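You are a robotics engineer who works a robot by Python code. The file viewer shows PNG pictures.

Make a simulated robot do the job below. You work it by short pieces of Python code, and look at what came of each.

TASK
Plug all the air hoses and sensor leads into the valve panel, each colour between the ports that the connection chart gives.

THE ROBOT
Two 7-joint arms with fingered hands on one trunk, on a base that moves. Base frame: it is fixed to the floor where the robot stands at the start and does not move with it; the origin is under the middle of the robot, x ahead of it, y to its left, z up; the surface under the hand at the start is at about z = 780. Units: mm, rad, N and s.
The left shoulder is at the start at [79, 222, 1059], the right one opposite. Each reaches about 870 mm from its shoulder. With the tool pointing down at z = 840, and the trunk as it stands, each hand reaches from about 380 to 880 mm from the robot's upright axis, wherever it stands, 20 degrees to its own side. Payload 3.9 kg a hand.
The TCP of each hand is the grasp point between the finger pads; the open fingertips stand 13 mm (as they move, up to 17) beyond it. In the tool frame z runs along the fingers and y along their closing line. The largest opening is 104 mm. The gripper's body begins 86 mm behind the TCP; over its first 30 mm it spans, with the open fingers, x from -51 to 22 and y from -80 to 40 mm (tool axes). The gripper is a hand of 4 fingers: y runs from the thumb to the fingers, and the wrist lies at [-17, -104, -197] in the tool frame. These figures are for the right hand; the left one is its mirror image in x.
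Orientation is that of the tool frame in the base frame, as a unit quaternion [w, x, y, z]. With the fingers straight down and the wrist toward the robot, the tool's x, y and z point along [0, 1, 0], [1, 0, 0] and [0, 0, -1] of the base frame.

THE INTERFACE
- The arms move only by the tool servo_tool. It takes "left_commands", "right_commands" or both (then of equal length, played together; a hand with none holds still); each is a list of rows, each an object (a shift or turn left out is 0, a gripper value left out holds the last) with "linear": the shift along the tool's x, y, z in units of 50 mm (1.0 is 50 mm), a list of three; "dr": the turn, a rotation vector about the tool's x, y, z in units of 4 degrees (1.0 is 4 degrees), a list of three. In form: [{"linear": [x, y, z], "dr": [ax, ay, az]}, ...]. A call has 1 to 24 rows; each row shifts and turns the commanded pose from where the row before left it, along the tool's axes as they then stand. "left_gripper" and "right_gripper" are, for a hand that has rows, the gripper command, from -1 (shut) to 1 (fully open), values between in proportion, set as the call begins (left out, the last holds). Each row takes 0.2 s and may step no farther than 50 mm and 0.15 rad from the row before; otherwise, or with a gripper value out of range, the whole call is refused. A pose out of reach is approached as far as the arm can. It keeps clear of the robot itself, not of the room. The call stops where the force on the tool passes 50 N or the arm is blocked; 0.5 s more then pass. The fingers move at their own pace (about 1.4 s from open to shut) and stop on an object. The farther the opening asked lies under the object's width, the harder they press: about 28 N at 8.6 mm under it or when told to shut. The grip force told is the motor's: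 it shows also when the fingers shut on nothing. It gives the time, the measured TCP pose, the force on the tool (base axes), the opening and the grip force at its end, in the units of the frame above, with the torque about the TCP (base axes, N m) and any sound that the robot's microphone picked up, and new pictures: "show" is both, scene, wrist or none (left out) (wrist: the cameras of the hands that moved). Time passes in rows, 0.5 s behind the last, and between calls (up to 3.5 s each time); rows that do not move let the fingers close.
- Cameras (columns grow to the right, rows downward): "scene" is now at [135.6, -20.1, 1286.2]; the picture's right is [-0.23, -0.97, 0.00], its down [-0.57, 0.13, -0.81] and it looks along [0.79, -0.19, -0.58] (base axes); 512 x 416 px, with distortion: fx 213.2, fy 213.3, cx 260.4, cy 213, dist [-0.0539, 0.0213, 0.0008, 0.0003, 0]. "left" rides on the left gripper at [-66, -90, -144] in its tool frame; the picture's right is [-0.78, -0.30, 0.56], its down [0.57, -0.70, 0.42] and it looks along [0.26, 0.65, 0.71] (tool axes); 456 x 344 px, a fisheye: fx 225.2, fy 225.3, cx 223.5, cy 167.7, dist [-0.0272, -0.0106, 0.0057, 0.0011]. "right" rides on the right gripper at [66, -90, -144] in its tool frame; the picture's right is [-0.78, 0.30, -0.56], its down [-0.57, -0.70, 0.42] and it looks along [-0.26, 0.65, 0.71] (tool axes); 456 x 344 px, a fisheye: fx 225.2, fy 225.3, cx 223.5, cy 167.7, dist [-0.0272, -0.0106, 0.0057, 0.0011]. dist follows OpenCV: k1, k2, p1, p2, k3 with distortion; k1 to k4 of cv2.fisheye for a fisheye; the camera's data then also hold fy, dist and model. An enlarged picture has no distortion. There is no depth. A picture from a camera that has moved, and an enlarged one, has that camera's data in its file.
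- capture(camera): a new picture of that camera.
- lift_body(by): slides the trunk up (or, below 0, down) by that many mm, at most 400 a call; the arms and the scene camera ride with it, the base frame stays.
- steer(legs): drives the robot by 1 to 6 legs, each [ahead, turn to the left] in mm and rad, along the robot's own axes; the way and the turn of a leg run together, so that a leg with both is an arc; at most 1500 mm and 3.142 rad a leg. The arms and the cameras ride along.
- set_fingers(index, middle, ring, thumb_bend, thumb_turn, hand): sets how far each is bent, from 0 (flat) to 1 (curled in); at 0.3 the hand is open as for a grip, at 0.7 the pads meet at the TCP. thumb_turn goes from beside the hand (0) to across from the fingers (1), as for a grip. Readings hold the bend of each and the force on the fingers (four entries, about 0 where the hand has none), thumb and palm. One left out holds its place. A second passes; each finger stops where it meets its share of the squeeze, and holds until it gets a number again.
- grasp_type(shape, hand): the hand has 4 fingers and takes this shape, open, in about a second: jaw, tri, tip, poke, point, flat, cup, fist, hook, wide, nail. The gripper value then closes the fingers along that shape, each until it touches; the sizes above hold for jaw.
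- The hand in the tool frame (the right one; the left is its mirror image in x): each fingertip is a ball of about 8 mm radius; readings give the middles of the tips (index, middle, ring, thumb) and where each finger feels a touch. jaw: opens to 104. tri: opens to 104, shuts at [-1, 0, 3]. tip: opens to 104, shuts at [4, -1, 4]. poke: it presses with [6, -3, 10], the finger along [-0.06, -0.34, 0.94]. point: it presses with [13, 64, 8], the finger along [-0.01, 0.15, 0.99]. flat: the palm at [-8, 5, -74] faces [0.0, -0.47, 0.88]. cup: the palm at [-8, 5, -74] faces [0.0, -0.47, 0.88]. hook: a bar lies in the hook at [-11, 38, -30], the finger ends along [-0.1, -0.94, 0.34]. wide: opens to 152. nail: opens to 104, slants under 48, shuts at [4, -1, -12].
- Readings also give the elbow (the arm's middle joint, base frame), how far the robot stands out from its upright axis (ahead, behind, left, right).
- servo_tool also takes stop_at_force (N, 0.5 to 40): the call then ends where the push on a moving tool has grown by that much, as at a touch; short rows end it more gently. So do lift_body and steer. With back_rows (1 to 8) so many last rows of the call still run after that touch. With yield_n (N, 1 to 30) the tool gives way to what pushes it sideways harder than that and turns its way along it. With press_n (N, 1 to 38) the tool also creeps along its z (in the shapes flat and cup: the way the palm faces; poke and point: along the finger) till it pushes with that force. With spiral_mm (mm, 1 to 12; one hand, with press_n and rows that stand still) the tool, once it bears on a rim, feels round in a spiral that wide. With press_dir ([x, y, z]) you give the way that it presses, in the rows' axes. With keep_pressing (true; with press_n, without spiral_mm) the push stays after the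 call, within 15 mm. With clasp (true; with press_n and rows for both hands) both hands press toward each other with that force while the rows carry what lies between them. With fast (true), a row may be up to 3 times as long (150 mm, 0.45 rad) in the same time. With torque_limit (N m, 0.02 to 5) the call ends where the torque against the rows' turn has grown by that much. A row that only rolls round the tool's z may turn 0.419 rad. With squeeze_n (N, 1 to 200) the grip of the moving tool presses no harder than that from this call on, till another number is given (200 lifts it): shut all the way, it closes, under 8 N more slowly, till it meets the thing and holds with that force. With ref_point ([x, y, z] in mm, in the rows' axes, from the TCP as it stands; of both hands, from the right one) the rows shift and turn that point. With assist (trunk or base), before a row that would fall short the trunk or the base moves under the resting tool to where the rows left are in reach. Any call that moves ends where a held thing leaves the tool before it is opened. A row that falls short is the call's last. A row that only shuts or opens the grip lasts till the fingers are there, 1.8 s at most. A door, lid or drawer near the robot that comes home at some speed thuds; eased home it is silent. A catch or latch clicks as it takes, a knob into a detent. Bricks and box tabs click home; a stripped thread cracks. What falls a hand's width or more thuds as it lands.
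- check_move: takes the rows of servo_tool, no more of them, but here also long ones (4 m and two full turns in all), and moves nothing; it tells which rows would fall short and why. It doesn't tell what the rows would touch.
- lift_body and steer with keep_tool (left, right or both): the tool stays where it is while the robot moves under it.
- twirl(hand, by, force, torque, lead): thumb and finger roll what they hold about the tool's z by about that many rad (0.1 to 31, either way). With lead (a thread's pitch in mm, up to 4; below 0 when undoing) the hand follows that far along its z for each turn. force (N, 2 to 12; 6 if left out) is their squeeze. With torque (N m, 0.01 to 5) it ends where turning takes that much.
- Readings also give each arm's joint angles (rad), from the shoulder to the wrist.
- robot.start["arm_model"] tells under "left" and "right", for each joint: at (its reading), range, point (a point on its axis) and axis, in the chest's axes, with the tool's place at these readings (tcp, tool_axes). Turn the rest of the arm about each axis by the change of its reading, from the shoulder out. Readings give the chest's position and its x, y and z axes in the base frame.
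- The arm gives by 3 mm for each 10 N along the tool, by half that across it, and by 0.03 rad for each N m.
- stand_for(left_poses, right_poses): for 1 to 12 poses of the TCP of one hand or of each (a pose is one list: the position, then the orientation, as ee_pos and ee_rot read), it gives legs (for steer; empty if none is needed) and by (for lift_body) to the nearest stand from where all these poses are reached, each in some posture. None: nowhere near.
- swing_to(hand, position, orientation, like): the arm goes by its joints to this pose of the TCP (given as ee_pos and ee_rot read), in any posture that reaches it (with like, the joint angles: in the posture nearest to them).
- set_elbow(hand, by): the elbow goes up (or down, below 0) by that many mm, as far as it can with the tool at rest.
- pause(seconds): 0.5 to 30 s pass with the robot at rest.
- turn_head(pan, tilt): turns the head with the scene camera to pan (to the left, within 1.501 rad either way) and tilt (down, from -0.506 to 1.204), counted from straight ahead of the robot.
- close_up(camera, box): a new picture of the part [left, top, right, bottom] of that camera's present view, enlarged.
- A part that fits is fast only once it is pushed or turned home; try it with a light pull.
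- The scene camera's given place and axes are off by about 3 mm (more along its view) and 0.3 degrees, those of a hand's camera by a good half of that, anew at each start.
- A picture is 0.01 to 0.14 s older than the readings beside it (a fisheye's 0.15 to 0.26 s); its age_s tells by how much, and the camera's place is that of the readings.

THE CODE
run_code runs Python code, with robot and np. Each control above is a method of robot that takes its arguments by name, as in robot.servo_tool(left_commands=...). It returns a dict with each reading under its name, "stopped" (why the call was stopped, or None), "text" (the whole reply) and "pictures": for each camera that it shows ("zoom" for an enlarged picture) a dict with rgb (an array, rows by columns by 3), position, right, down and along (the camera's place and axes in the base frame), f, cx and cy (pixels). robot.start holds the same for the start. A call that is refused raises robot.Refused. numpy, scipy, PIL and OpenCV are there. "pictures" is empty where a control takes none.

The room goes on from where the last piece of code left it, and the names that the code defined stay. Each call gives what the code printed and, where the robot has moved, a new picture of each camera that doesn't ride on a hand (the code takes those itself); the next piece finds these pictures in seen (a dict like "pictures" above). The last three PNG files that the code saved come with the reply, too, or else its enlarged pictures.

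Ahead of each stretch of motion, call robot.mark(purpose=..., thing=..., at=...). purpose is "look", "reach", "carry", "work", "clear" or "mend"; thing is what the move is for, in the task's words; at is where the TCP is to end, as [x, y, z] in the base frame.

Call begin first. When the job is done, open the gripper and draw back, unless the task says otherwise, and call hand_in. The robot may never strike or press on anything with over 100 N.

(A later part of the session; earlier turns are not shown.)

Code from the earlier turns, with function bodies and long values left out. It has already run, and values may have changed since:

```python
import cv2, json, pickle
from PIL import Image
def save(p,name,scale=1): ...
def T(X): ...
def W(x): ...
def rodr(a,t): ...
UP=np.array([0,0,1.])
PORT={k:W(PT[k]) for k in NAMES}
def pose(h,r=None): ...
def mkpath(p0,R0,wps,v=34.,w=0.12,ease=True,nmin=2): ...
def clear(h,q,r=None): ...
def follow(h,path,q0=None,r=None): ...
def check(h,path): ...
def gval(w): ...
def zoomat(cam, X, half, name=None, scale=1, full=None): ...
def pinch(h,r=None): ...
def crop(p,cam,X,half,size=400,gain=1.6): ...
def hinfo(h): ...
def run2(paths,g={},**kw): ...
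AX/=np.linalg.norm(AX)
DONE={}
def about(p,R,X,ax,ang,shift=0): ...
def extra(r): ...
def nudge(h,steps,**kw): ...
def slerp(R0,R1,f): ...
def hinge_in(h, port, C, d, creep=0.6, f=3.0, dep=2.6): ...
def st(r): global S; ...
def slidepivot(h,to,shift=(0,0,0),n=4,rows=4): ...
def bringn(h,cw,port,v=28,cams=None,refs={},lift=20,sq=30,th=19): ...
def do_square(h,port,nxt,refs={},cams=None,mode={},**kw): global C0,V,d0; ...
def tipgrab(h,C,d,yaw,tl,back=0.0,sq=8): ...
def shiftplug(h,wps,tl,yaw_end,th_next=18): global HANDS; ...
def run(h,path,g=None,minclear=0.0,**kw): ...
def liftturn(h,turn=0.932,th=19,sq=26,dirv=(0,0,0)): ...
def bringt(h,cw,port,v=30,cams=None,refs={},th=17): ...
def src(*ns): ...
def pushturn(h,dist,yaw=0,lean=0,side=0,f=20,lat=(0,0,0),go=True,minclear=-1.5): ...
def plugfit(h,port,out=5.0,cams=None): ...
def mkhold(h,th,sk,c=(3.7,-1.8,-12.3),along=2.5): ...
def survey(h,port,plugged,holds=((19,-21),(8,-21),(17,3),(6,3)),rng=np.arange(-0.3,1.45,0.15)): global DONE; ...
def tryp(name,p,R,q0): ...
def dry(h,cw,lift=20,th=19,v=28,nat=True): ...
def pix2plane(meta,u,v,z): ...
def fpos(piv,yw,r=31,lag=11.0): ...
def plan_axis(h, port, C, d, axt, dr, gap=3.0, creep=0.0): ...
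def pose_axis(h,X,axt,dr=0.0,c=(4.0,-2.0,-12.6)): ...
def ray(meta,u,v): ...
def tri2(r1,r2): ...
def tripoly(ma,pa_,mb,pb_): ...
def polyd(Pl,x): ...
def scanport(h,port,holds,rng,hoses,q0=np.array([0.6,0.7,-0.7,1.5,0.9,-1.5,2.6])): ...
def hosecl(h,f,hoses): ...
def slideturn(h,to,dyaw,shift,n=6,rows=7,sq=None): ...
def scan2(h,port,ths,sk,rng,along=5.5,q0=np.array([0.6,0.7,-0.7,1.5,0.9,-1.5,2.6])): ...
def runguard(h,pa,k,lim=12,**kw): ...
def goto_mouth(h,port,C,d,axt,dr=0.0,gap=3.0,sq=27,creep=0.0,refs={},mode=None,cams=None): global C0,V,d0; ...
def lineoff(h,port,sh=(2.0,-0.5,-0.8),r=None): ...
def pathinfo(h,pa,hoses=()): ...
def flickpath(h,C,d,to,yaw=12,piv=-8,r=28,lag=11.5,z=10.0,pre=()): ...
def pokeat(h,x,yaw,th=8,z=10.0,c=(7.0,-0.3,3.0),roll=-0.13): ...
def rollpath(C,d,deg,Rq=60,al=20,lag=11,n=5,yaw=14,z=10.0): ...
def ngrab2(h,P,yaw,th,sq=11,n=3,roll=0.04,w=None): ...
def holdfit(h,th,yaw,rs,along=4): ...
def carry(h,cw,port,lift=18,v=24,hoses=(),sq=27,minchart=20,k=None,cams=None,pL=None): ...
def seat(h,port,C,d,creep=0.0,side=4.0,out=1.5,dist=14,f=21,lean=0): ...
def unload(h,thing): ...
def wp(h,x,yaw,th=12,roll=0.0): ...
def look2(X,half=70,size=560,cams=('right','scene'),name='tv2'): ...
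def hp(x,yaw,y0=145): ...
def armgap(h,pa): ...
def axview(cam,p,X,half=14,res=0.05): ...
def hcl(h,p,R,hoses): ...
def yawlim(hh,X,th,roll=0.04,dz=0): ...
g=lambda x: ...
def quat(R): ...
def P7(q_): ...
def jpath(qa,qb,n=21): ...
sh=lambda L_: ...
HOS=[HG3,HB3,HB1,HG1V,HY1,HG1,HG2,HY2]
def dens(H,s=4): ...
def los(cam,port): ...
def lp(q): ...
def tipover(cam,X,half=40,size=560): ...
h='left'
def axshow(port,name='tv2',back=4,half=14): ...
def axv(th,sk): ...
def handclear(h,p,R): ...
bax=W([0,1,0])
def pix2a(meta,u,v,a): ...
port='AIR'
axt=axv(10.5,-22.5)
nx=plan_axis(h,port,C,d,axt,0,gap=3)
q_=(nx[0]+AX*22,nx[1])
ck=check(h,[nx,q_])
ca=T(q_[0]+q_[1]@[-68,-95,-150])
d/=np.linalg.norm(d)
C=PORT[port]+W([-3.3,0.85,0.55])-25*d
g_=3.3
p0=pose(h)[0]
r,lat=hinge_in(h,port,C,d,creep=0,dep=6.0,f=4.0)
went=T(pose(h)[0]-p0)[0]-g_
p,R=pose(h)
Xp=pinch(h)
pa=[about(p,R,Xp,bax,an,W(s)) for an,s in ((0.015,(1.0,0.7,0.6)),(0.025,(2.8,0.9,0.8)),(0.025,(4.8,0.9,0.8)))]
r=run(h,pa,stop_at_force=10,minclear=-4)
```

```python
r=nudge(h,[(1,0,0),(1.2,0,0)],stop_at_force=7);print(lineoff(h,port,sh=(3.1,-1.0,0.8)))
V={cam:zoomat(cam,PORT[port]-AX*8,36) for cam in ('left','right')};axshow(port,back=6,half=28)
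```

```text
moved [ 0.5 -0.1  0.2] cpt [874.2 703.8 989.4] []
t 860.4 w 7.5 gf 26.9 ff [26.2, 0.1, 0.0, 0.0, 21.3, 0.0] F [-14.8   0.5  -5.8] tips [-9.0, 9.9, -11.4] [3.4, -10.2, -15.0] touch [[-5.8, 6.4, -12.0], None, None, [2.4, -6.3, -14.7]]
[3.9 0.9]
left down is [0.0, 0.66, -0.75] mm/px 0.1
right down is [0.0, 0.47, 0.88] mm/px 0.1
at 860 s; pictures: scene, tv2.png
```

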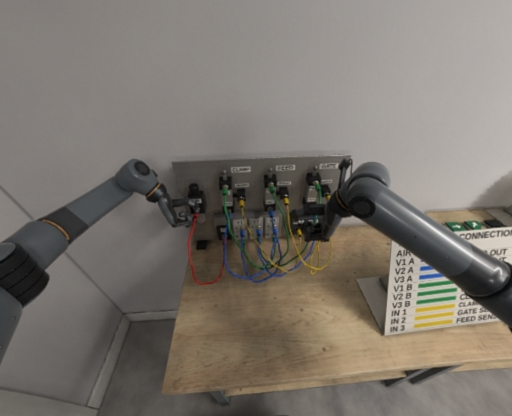

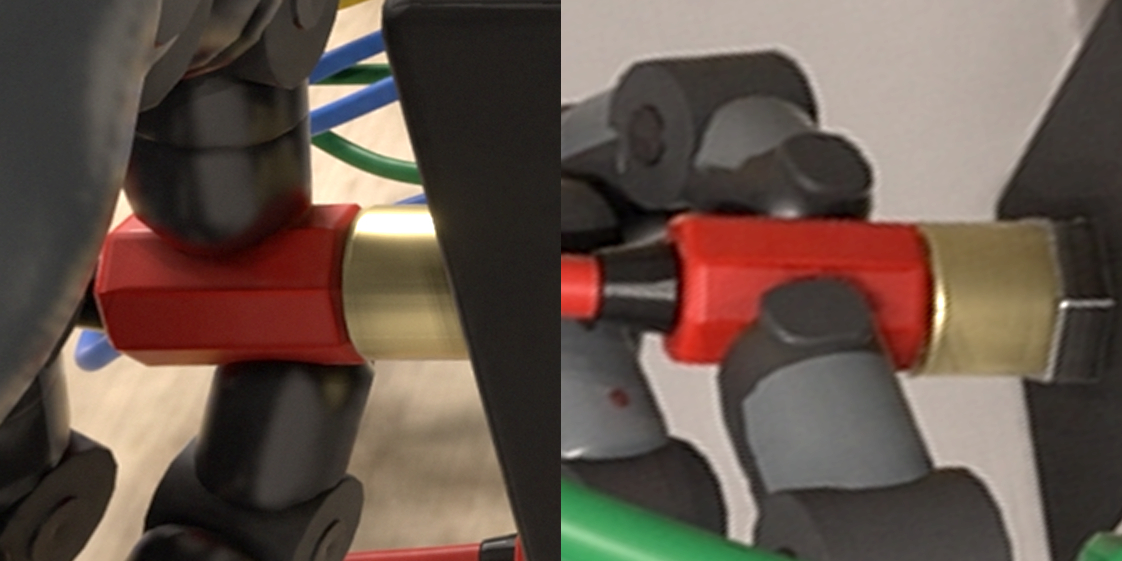

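```python
DONE['AIR']='red'
def sheet(cam,ports,name,half=22,size=260,ncol=5):
    full=robot.capture(camera=cam)['pictures'][cam];ims=[]
    for k in ports:
        X=PORT[k]-AX*6
        try: z=zoomat(cam,X,half+8,full=full)
        except Exception as e: z=None
        im=crop(z,cam,X,half,size)[0] if z is not None else np.zeros((size,size,3),np.uint8)
        cv2.putText(im,k,(4,16),0,0.5,(255,255,255),2);cv2.putText(im,k,(4,16),0,0.5,(0,0,0),1);ims.append(im)
    while len(ims)%ncol: ims.append(np.zeros((size,size,3),np.uint8))
    Image.fromarray(np.vstack([np.hstack(ims[i:i+ncol]) for i in range(0,len(ims),ncol)])).save(name+'.png')
ports=list(PORT.keys());sheet('right',ports,'vr');sheet('scene',ports,'vs');sheet('left',ports,'vl')
```

```text
at 860 s; pictures: vr.png, vs.png, vl.png
```

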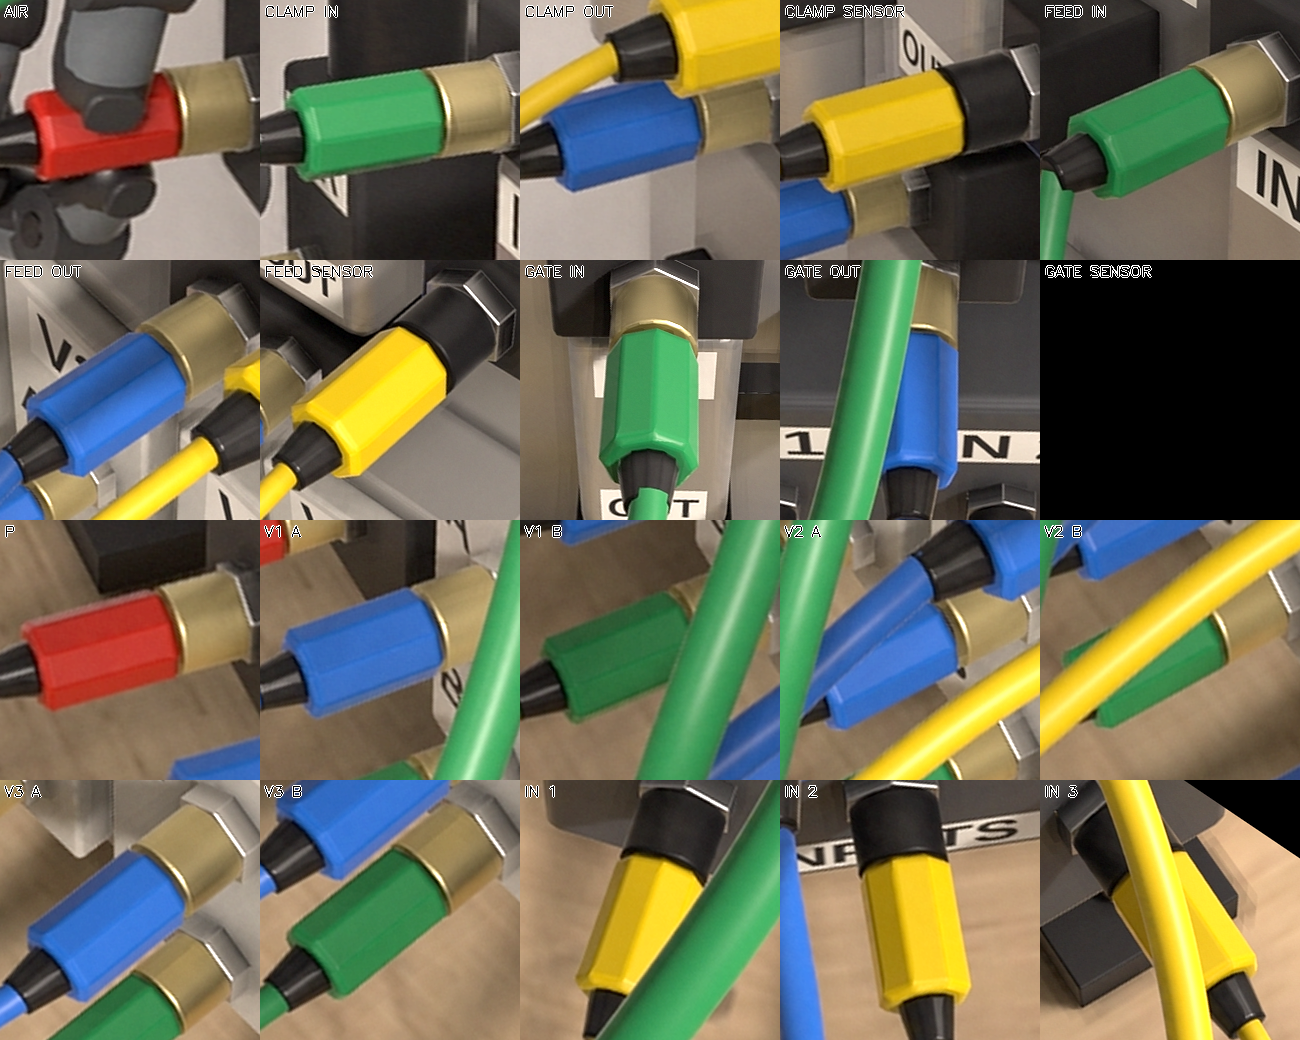

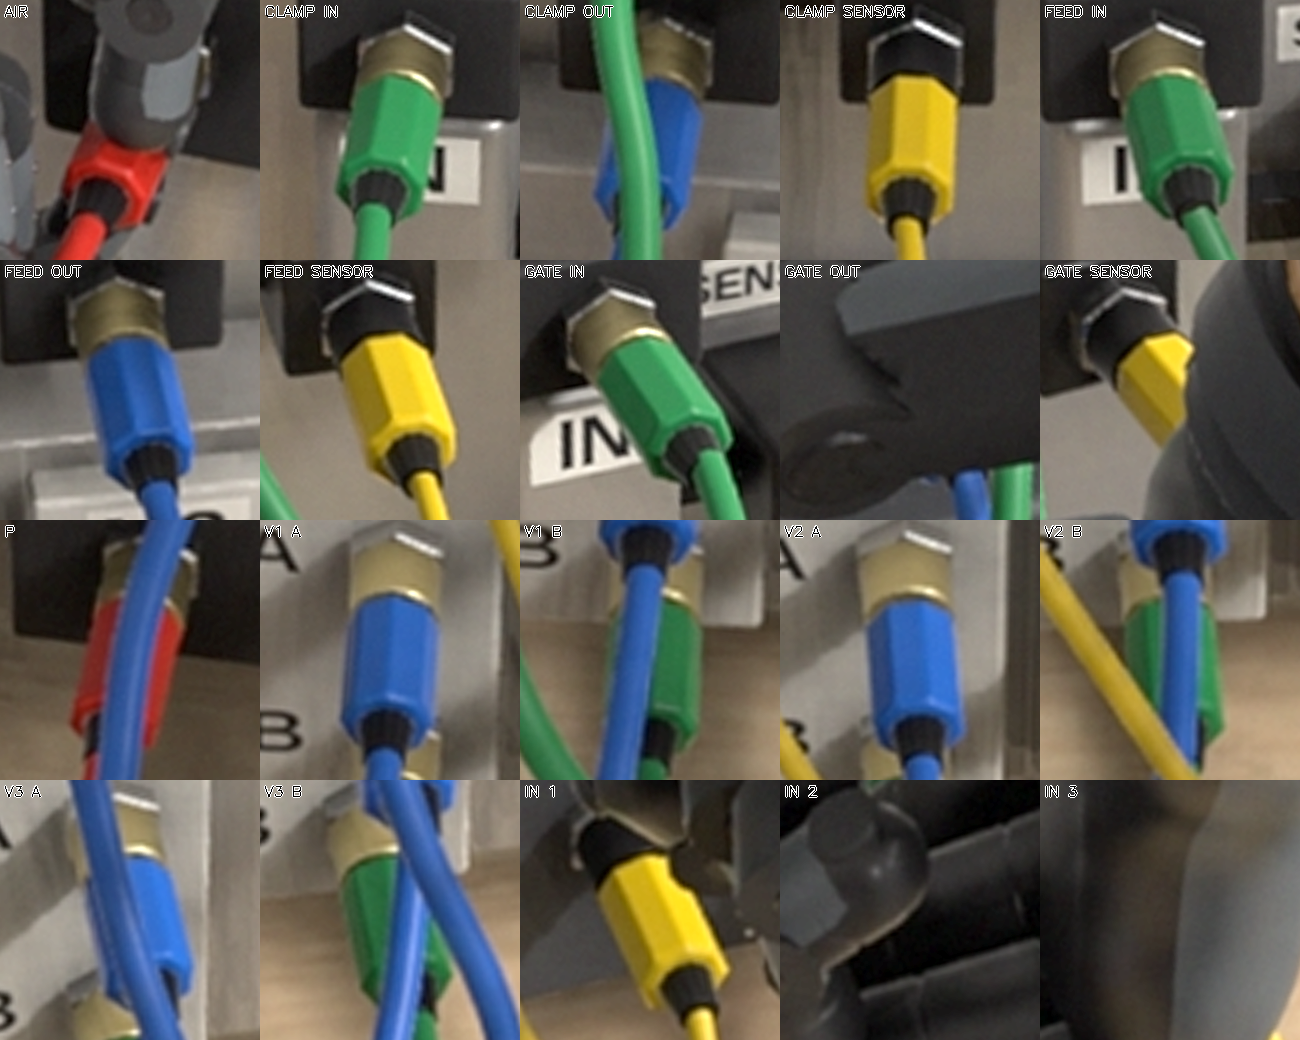

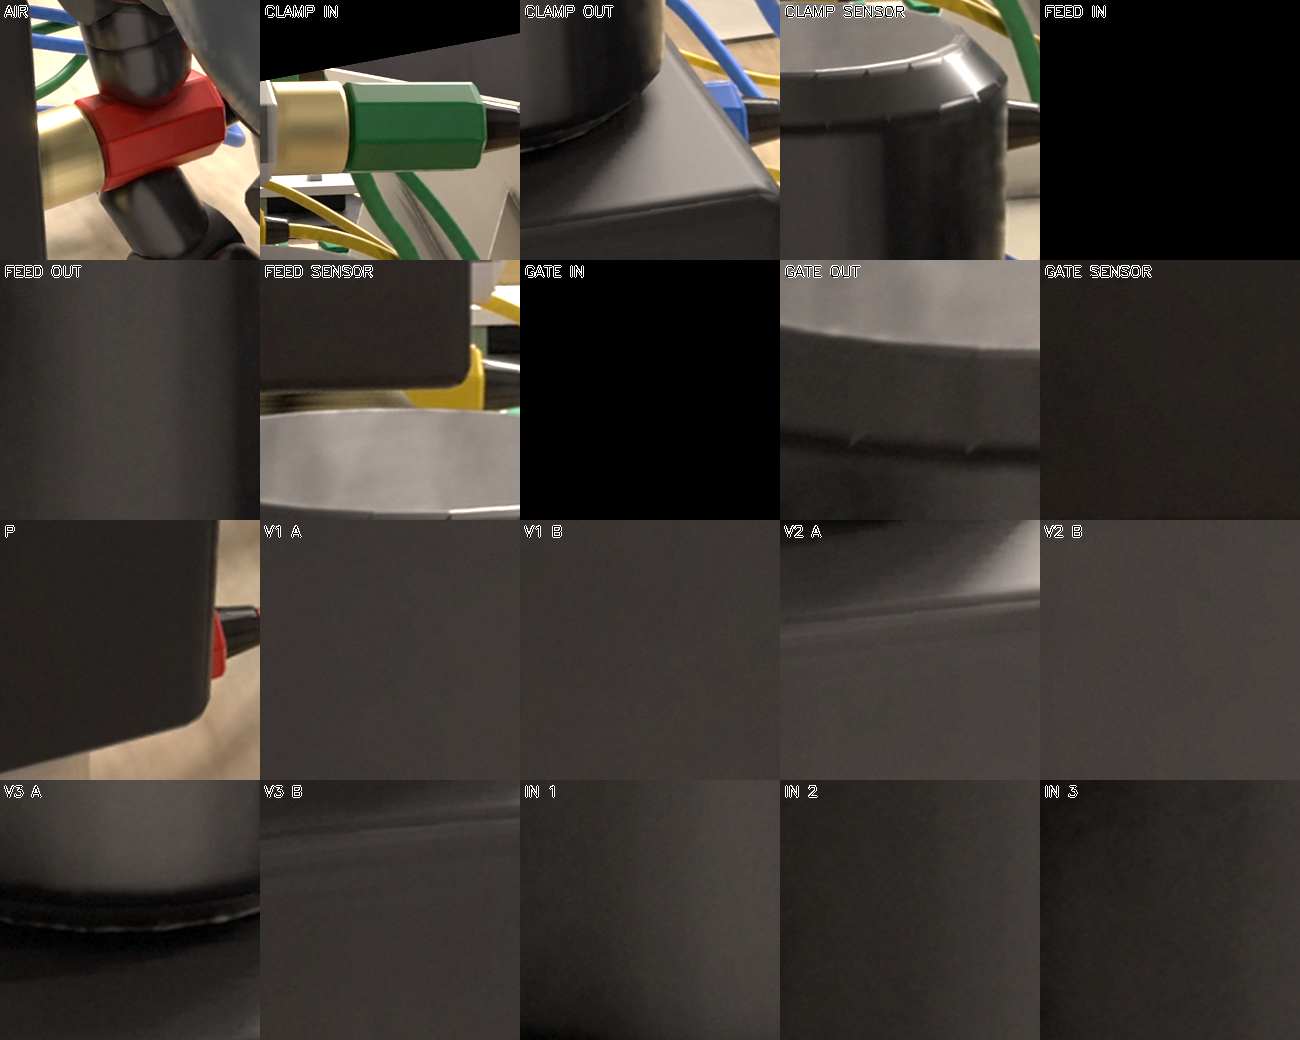

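```python
pr,Rr_=pose('right');pl,Rl=pose('left');p0=pl-AX*7
RrE=rodr(UP,0.35)@Rr_;RlE=rodr(UP,-0.3)@Rl
paR1=mkpath(pr,Rr_,[(pr+W([-55,-15,25]),slerp(Rr_,RrE,0.3))],v=16);paR2=mkpath(*paR1[-1],[(W([590,300,1100]),RrE)],v=26)
mkL=lambda p0,Rl:(mkpath(p0,Rl,[(p0+W([-20,18,6]),Rl),(p0+W([-50,62,22]),Rl)],v=20))
paL1=mkL(p0,Rl);paL2=mkpath(*paL1[-1],[(W([660,860,1050]),RlE)],v=28)
ckR,ckL=check('right',paR1+paR2),check('left',paL1+paL2);iR=pathinfo('right',paR1+paR2,HOS);iL=pathinfo('left',paL1+paL2,HOS);print(ckR[:200],ckL[:200],iR,iL)
if 'every' in ckR and 'every' in ckL and iR['chart']>40 and iR['hose']>20:
    unload('left','red hose plug in AIR');p0,Rl=pose('left');paL1=[(p0,Rl)]*2+mkL(p0,Rl)
    robot.mark(purpose='clear',thing='valve panel: both hands draw back',at=W([660,860,1050]).tolist())
    r=run2({'left':paL1,'right':paR1},g={'left':gval(26)},squeeze_n=11)
    if not r['stopped']: run2({'left':mkpath(*pose('left'),[(W([660,860,1050]),RlE)],v=28),'right':mkpath(*pose('right'),[(W([590,300,1100]),RrE)],v=26)},g={'left':1.0,'right':1.0})
    look2(W([820,470,940]),half=300,size=1000,cams=('scene',),name='all');sheet('scene',ports,'vs');print(S['stops so far'],S.get('heard'))
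```

```text
every row is in reach every row is in reach {'chart': 95, 'table': 246, 'panel': (130.6, 'FEED SENSOR/0'), 'hose': 50, 'err': 0, 'n': 13} {'chart': 558, 'table': 182, 'panel': (30.9, 'AIR/8'), 'hose': 102, 'err': 0, 'n': 15}
moved [-0.1  0.6 -1.1] cpt [879.1 700.8 977.8] []
t 860.9 w 7.6 gf 26.9 ff [24.7, 0.0, 0.1, 0.1, 25.6, 0.1] F [-3.1  2.5  1.3] tips [-9.0, 9.9, -11.4] [3.8, -11.8, -15.3] touch [[-6.3, 5.6, -13.2], None, None, [2.2, -7.4, -15.4]]
t 863.2 left at [ 823.7  748.4 1010. ] err [ 0.6 -0.9 -1.2] rot 0.000 F [-1.1  0.8  1.1] w 27.1 gf 0.0
t 863.2 right at [ 682.4  393.9 1076.1] err [ 0.8  1.4 -1.9] rot 0.005 F [ 0.4 -0.   0.7] w 22.2 gf 0.0
t 865.4 left at [ 659.2  859.1 1049.6] err [-0.8 -0.9 -0.4] rot 0.008 F [-0.1  0.1  0.4] w 91.8 gf 0.0
t 865.4 right at [ 588.6  297.9 1101.4] err [-1.4 -2.1  1.4] rot 0.003 F [ 0.4 -0.3 -0.2] w 98.6 gf 0.2
1, the hardest at 64 N None
at 869 s; pictures: scene, all.png, vs.png
```

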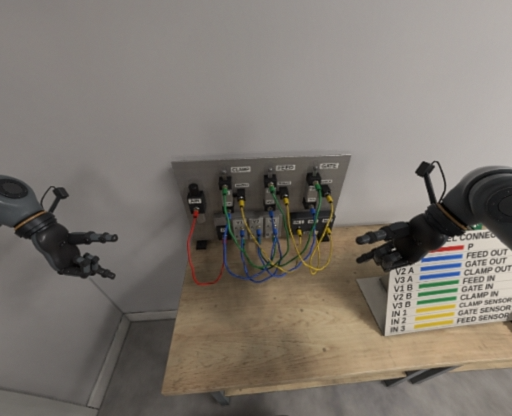

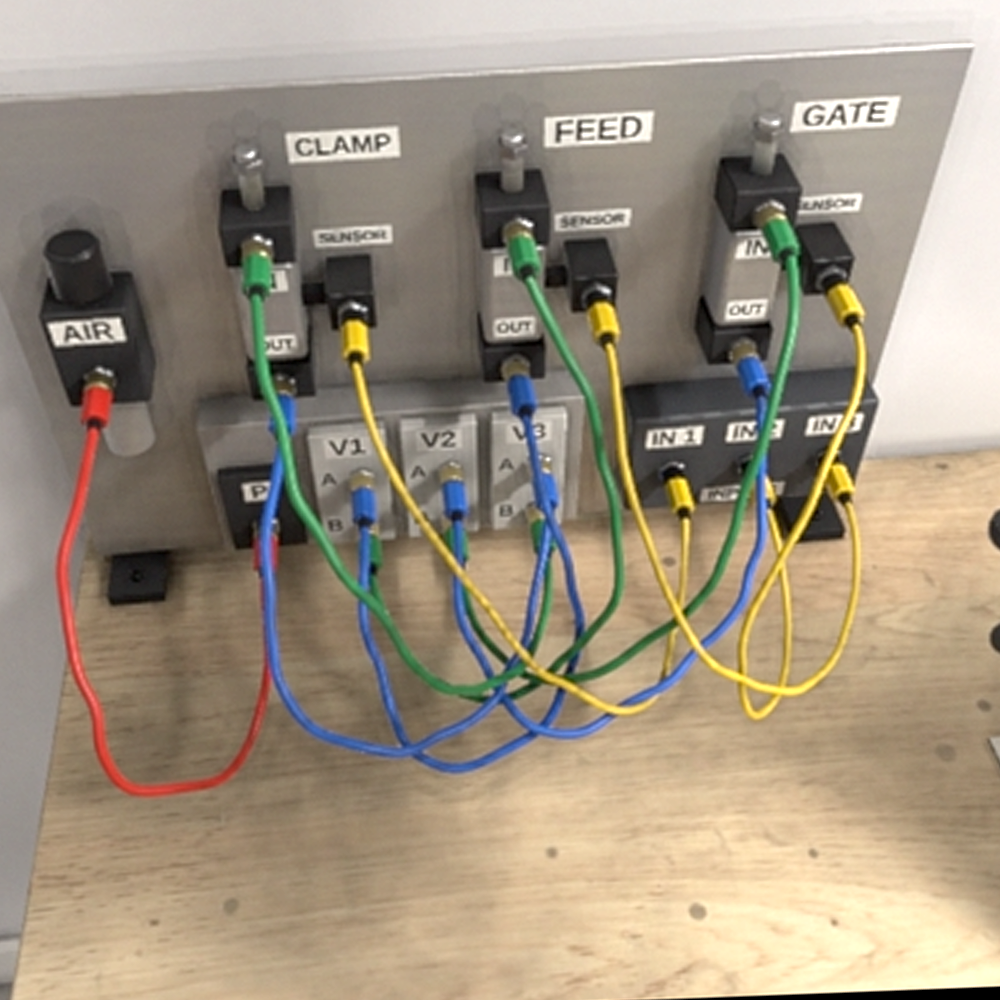

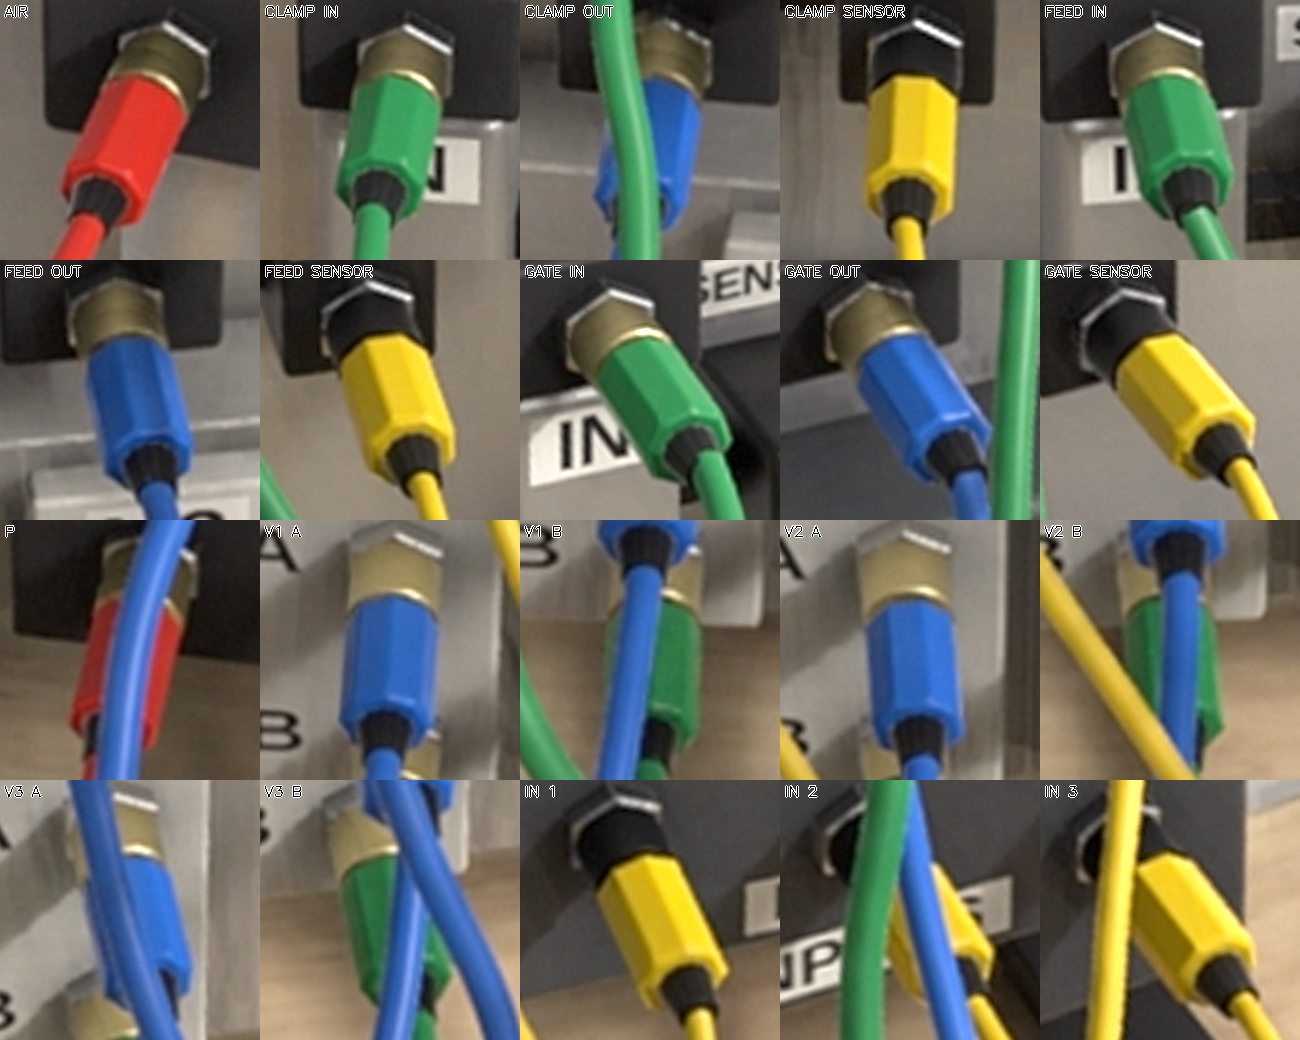

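```python
look2(W([810,480,930]),half=230,size=760,cams=('left','right'),name='tv2')
z=robot.close_up(camera='scene',box=[350,205,512,345])['pictures']['zoom'];save(z,'chart',1)
sheet('left',ports,'vl')
```

```text
at 874 s; pictures: tv2.png, chart.png, vl.png
```

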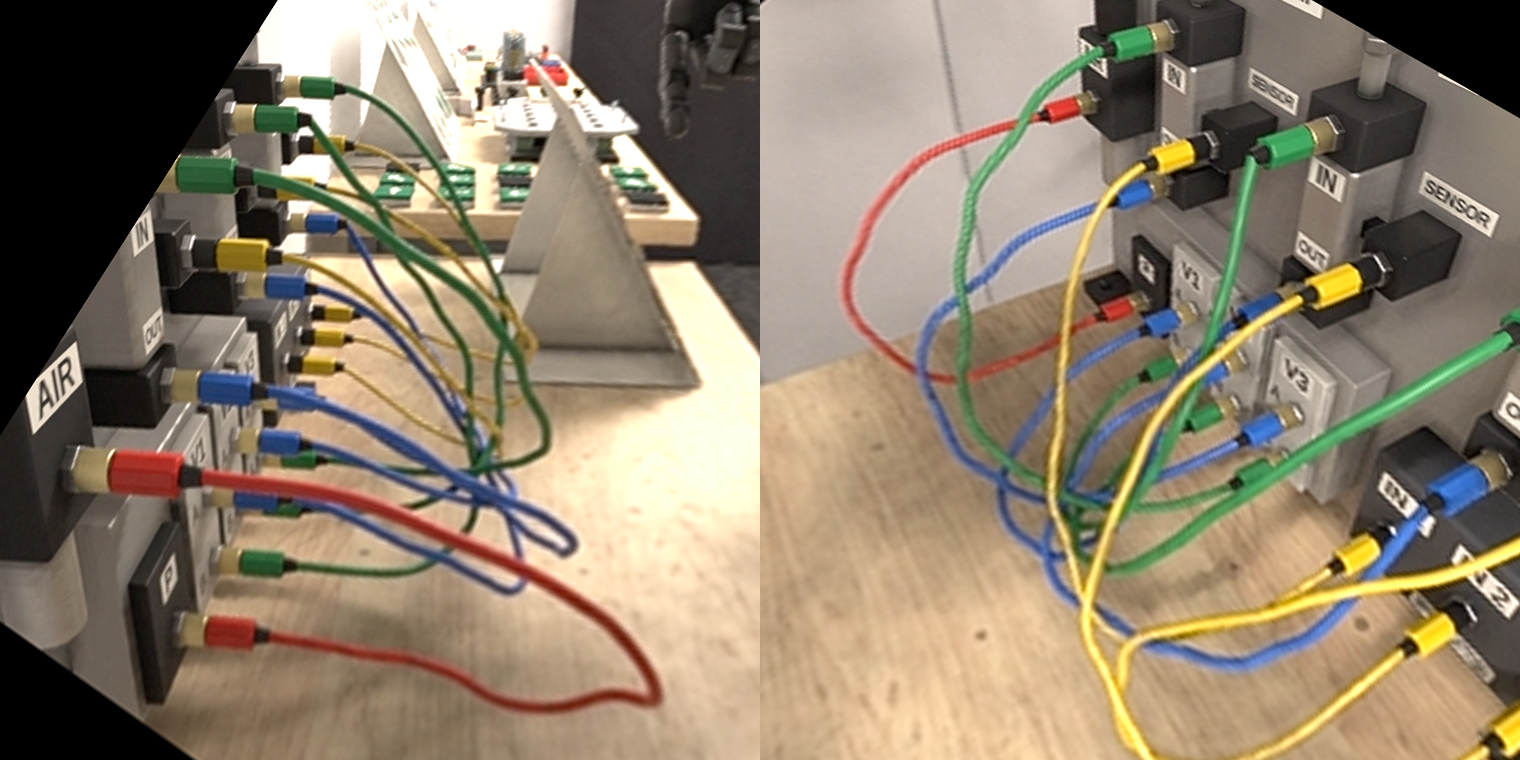

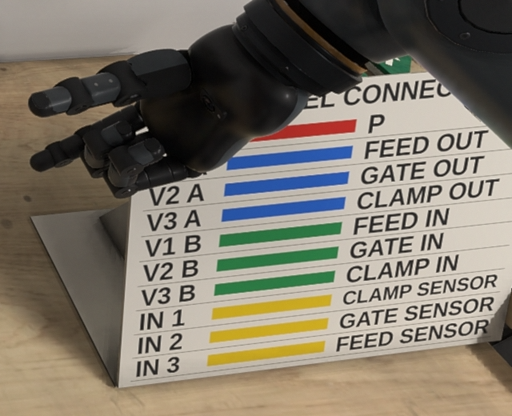

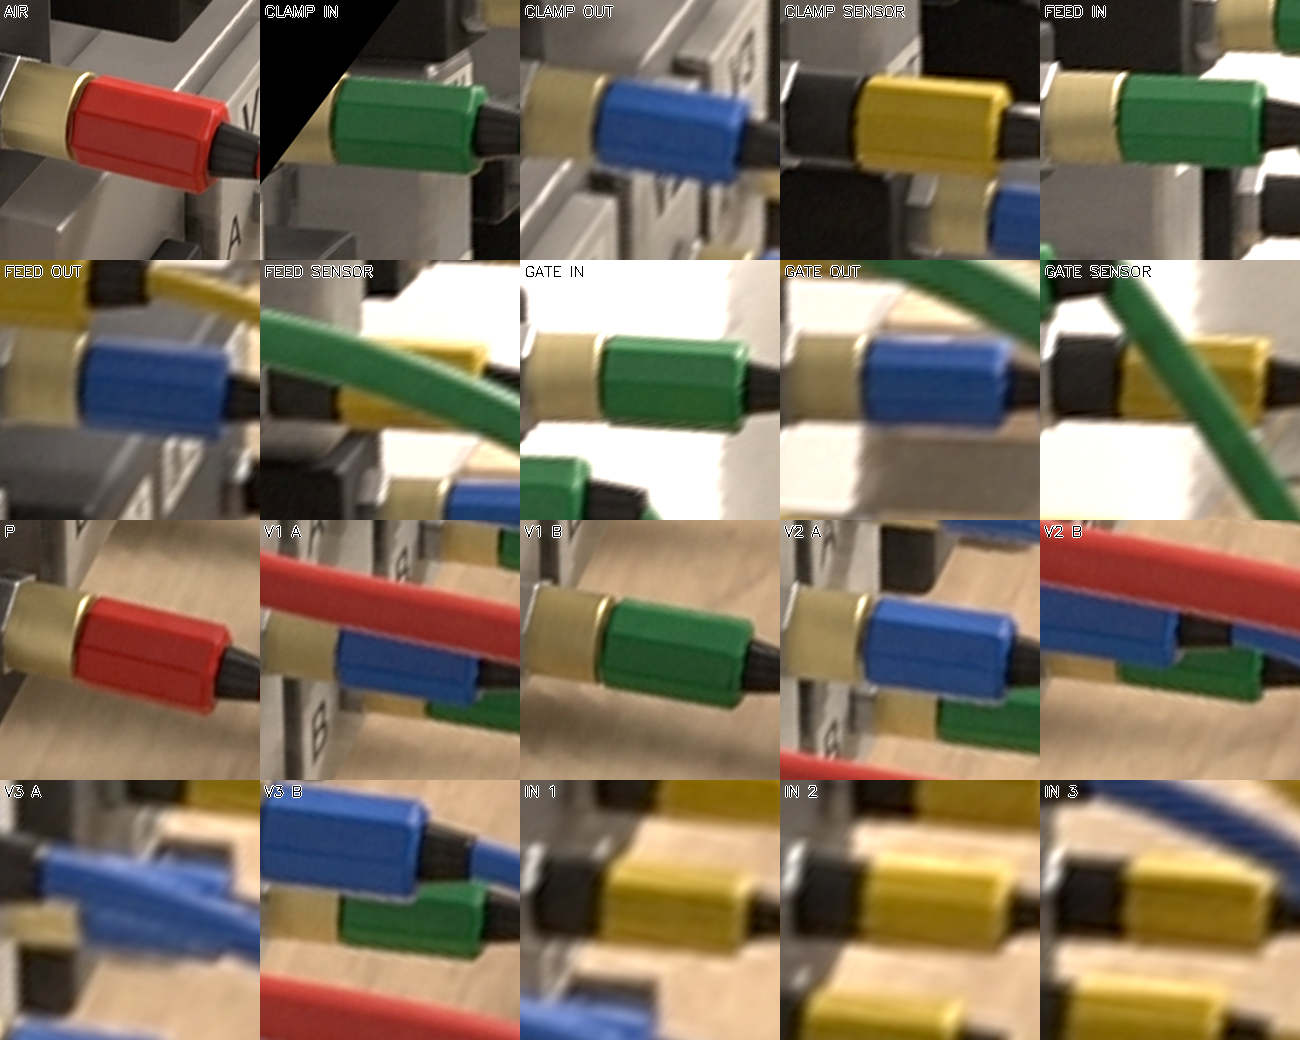

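Request:
hand_in()

```text
Handed in.
```

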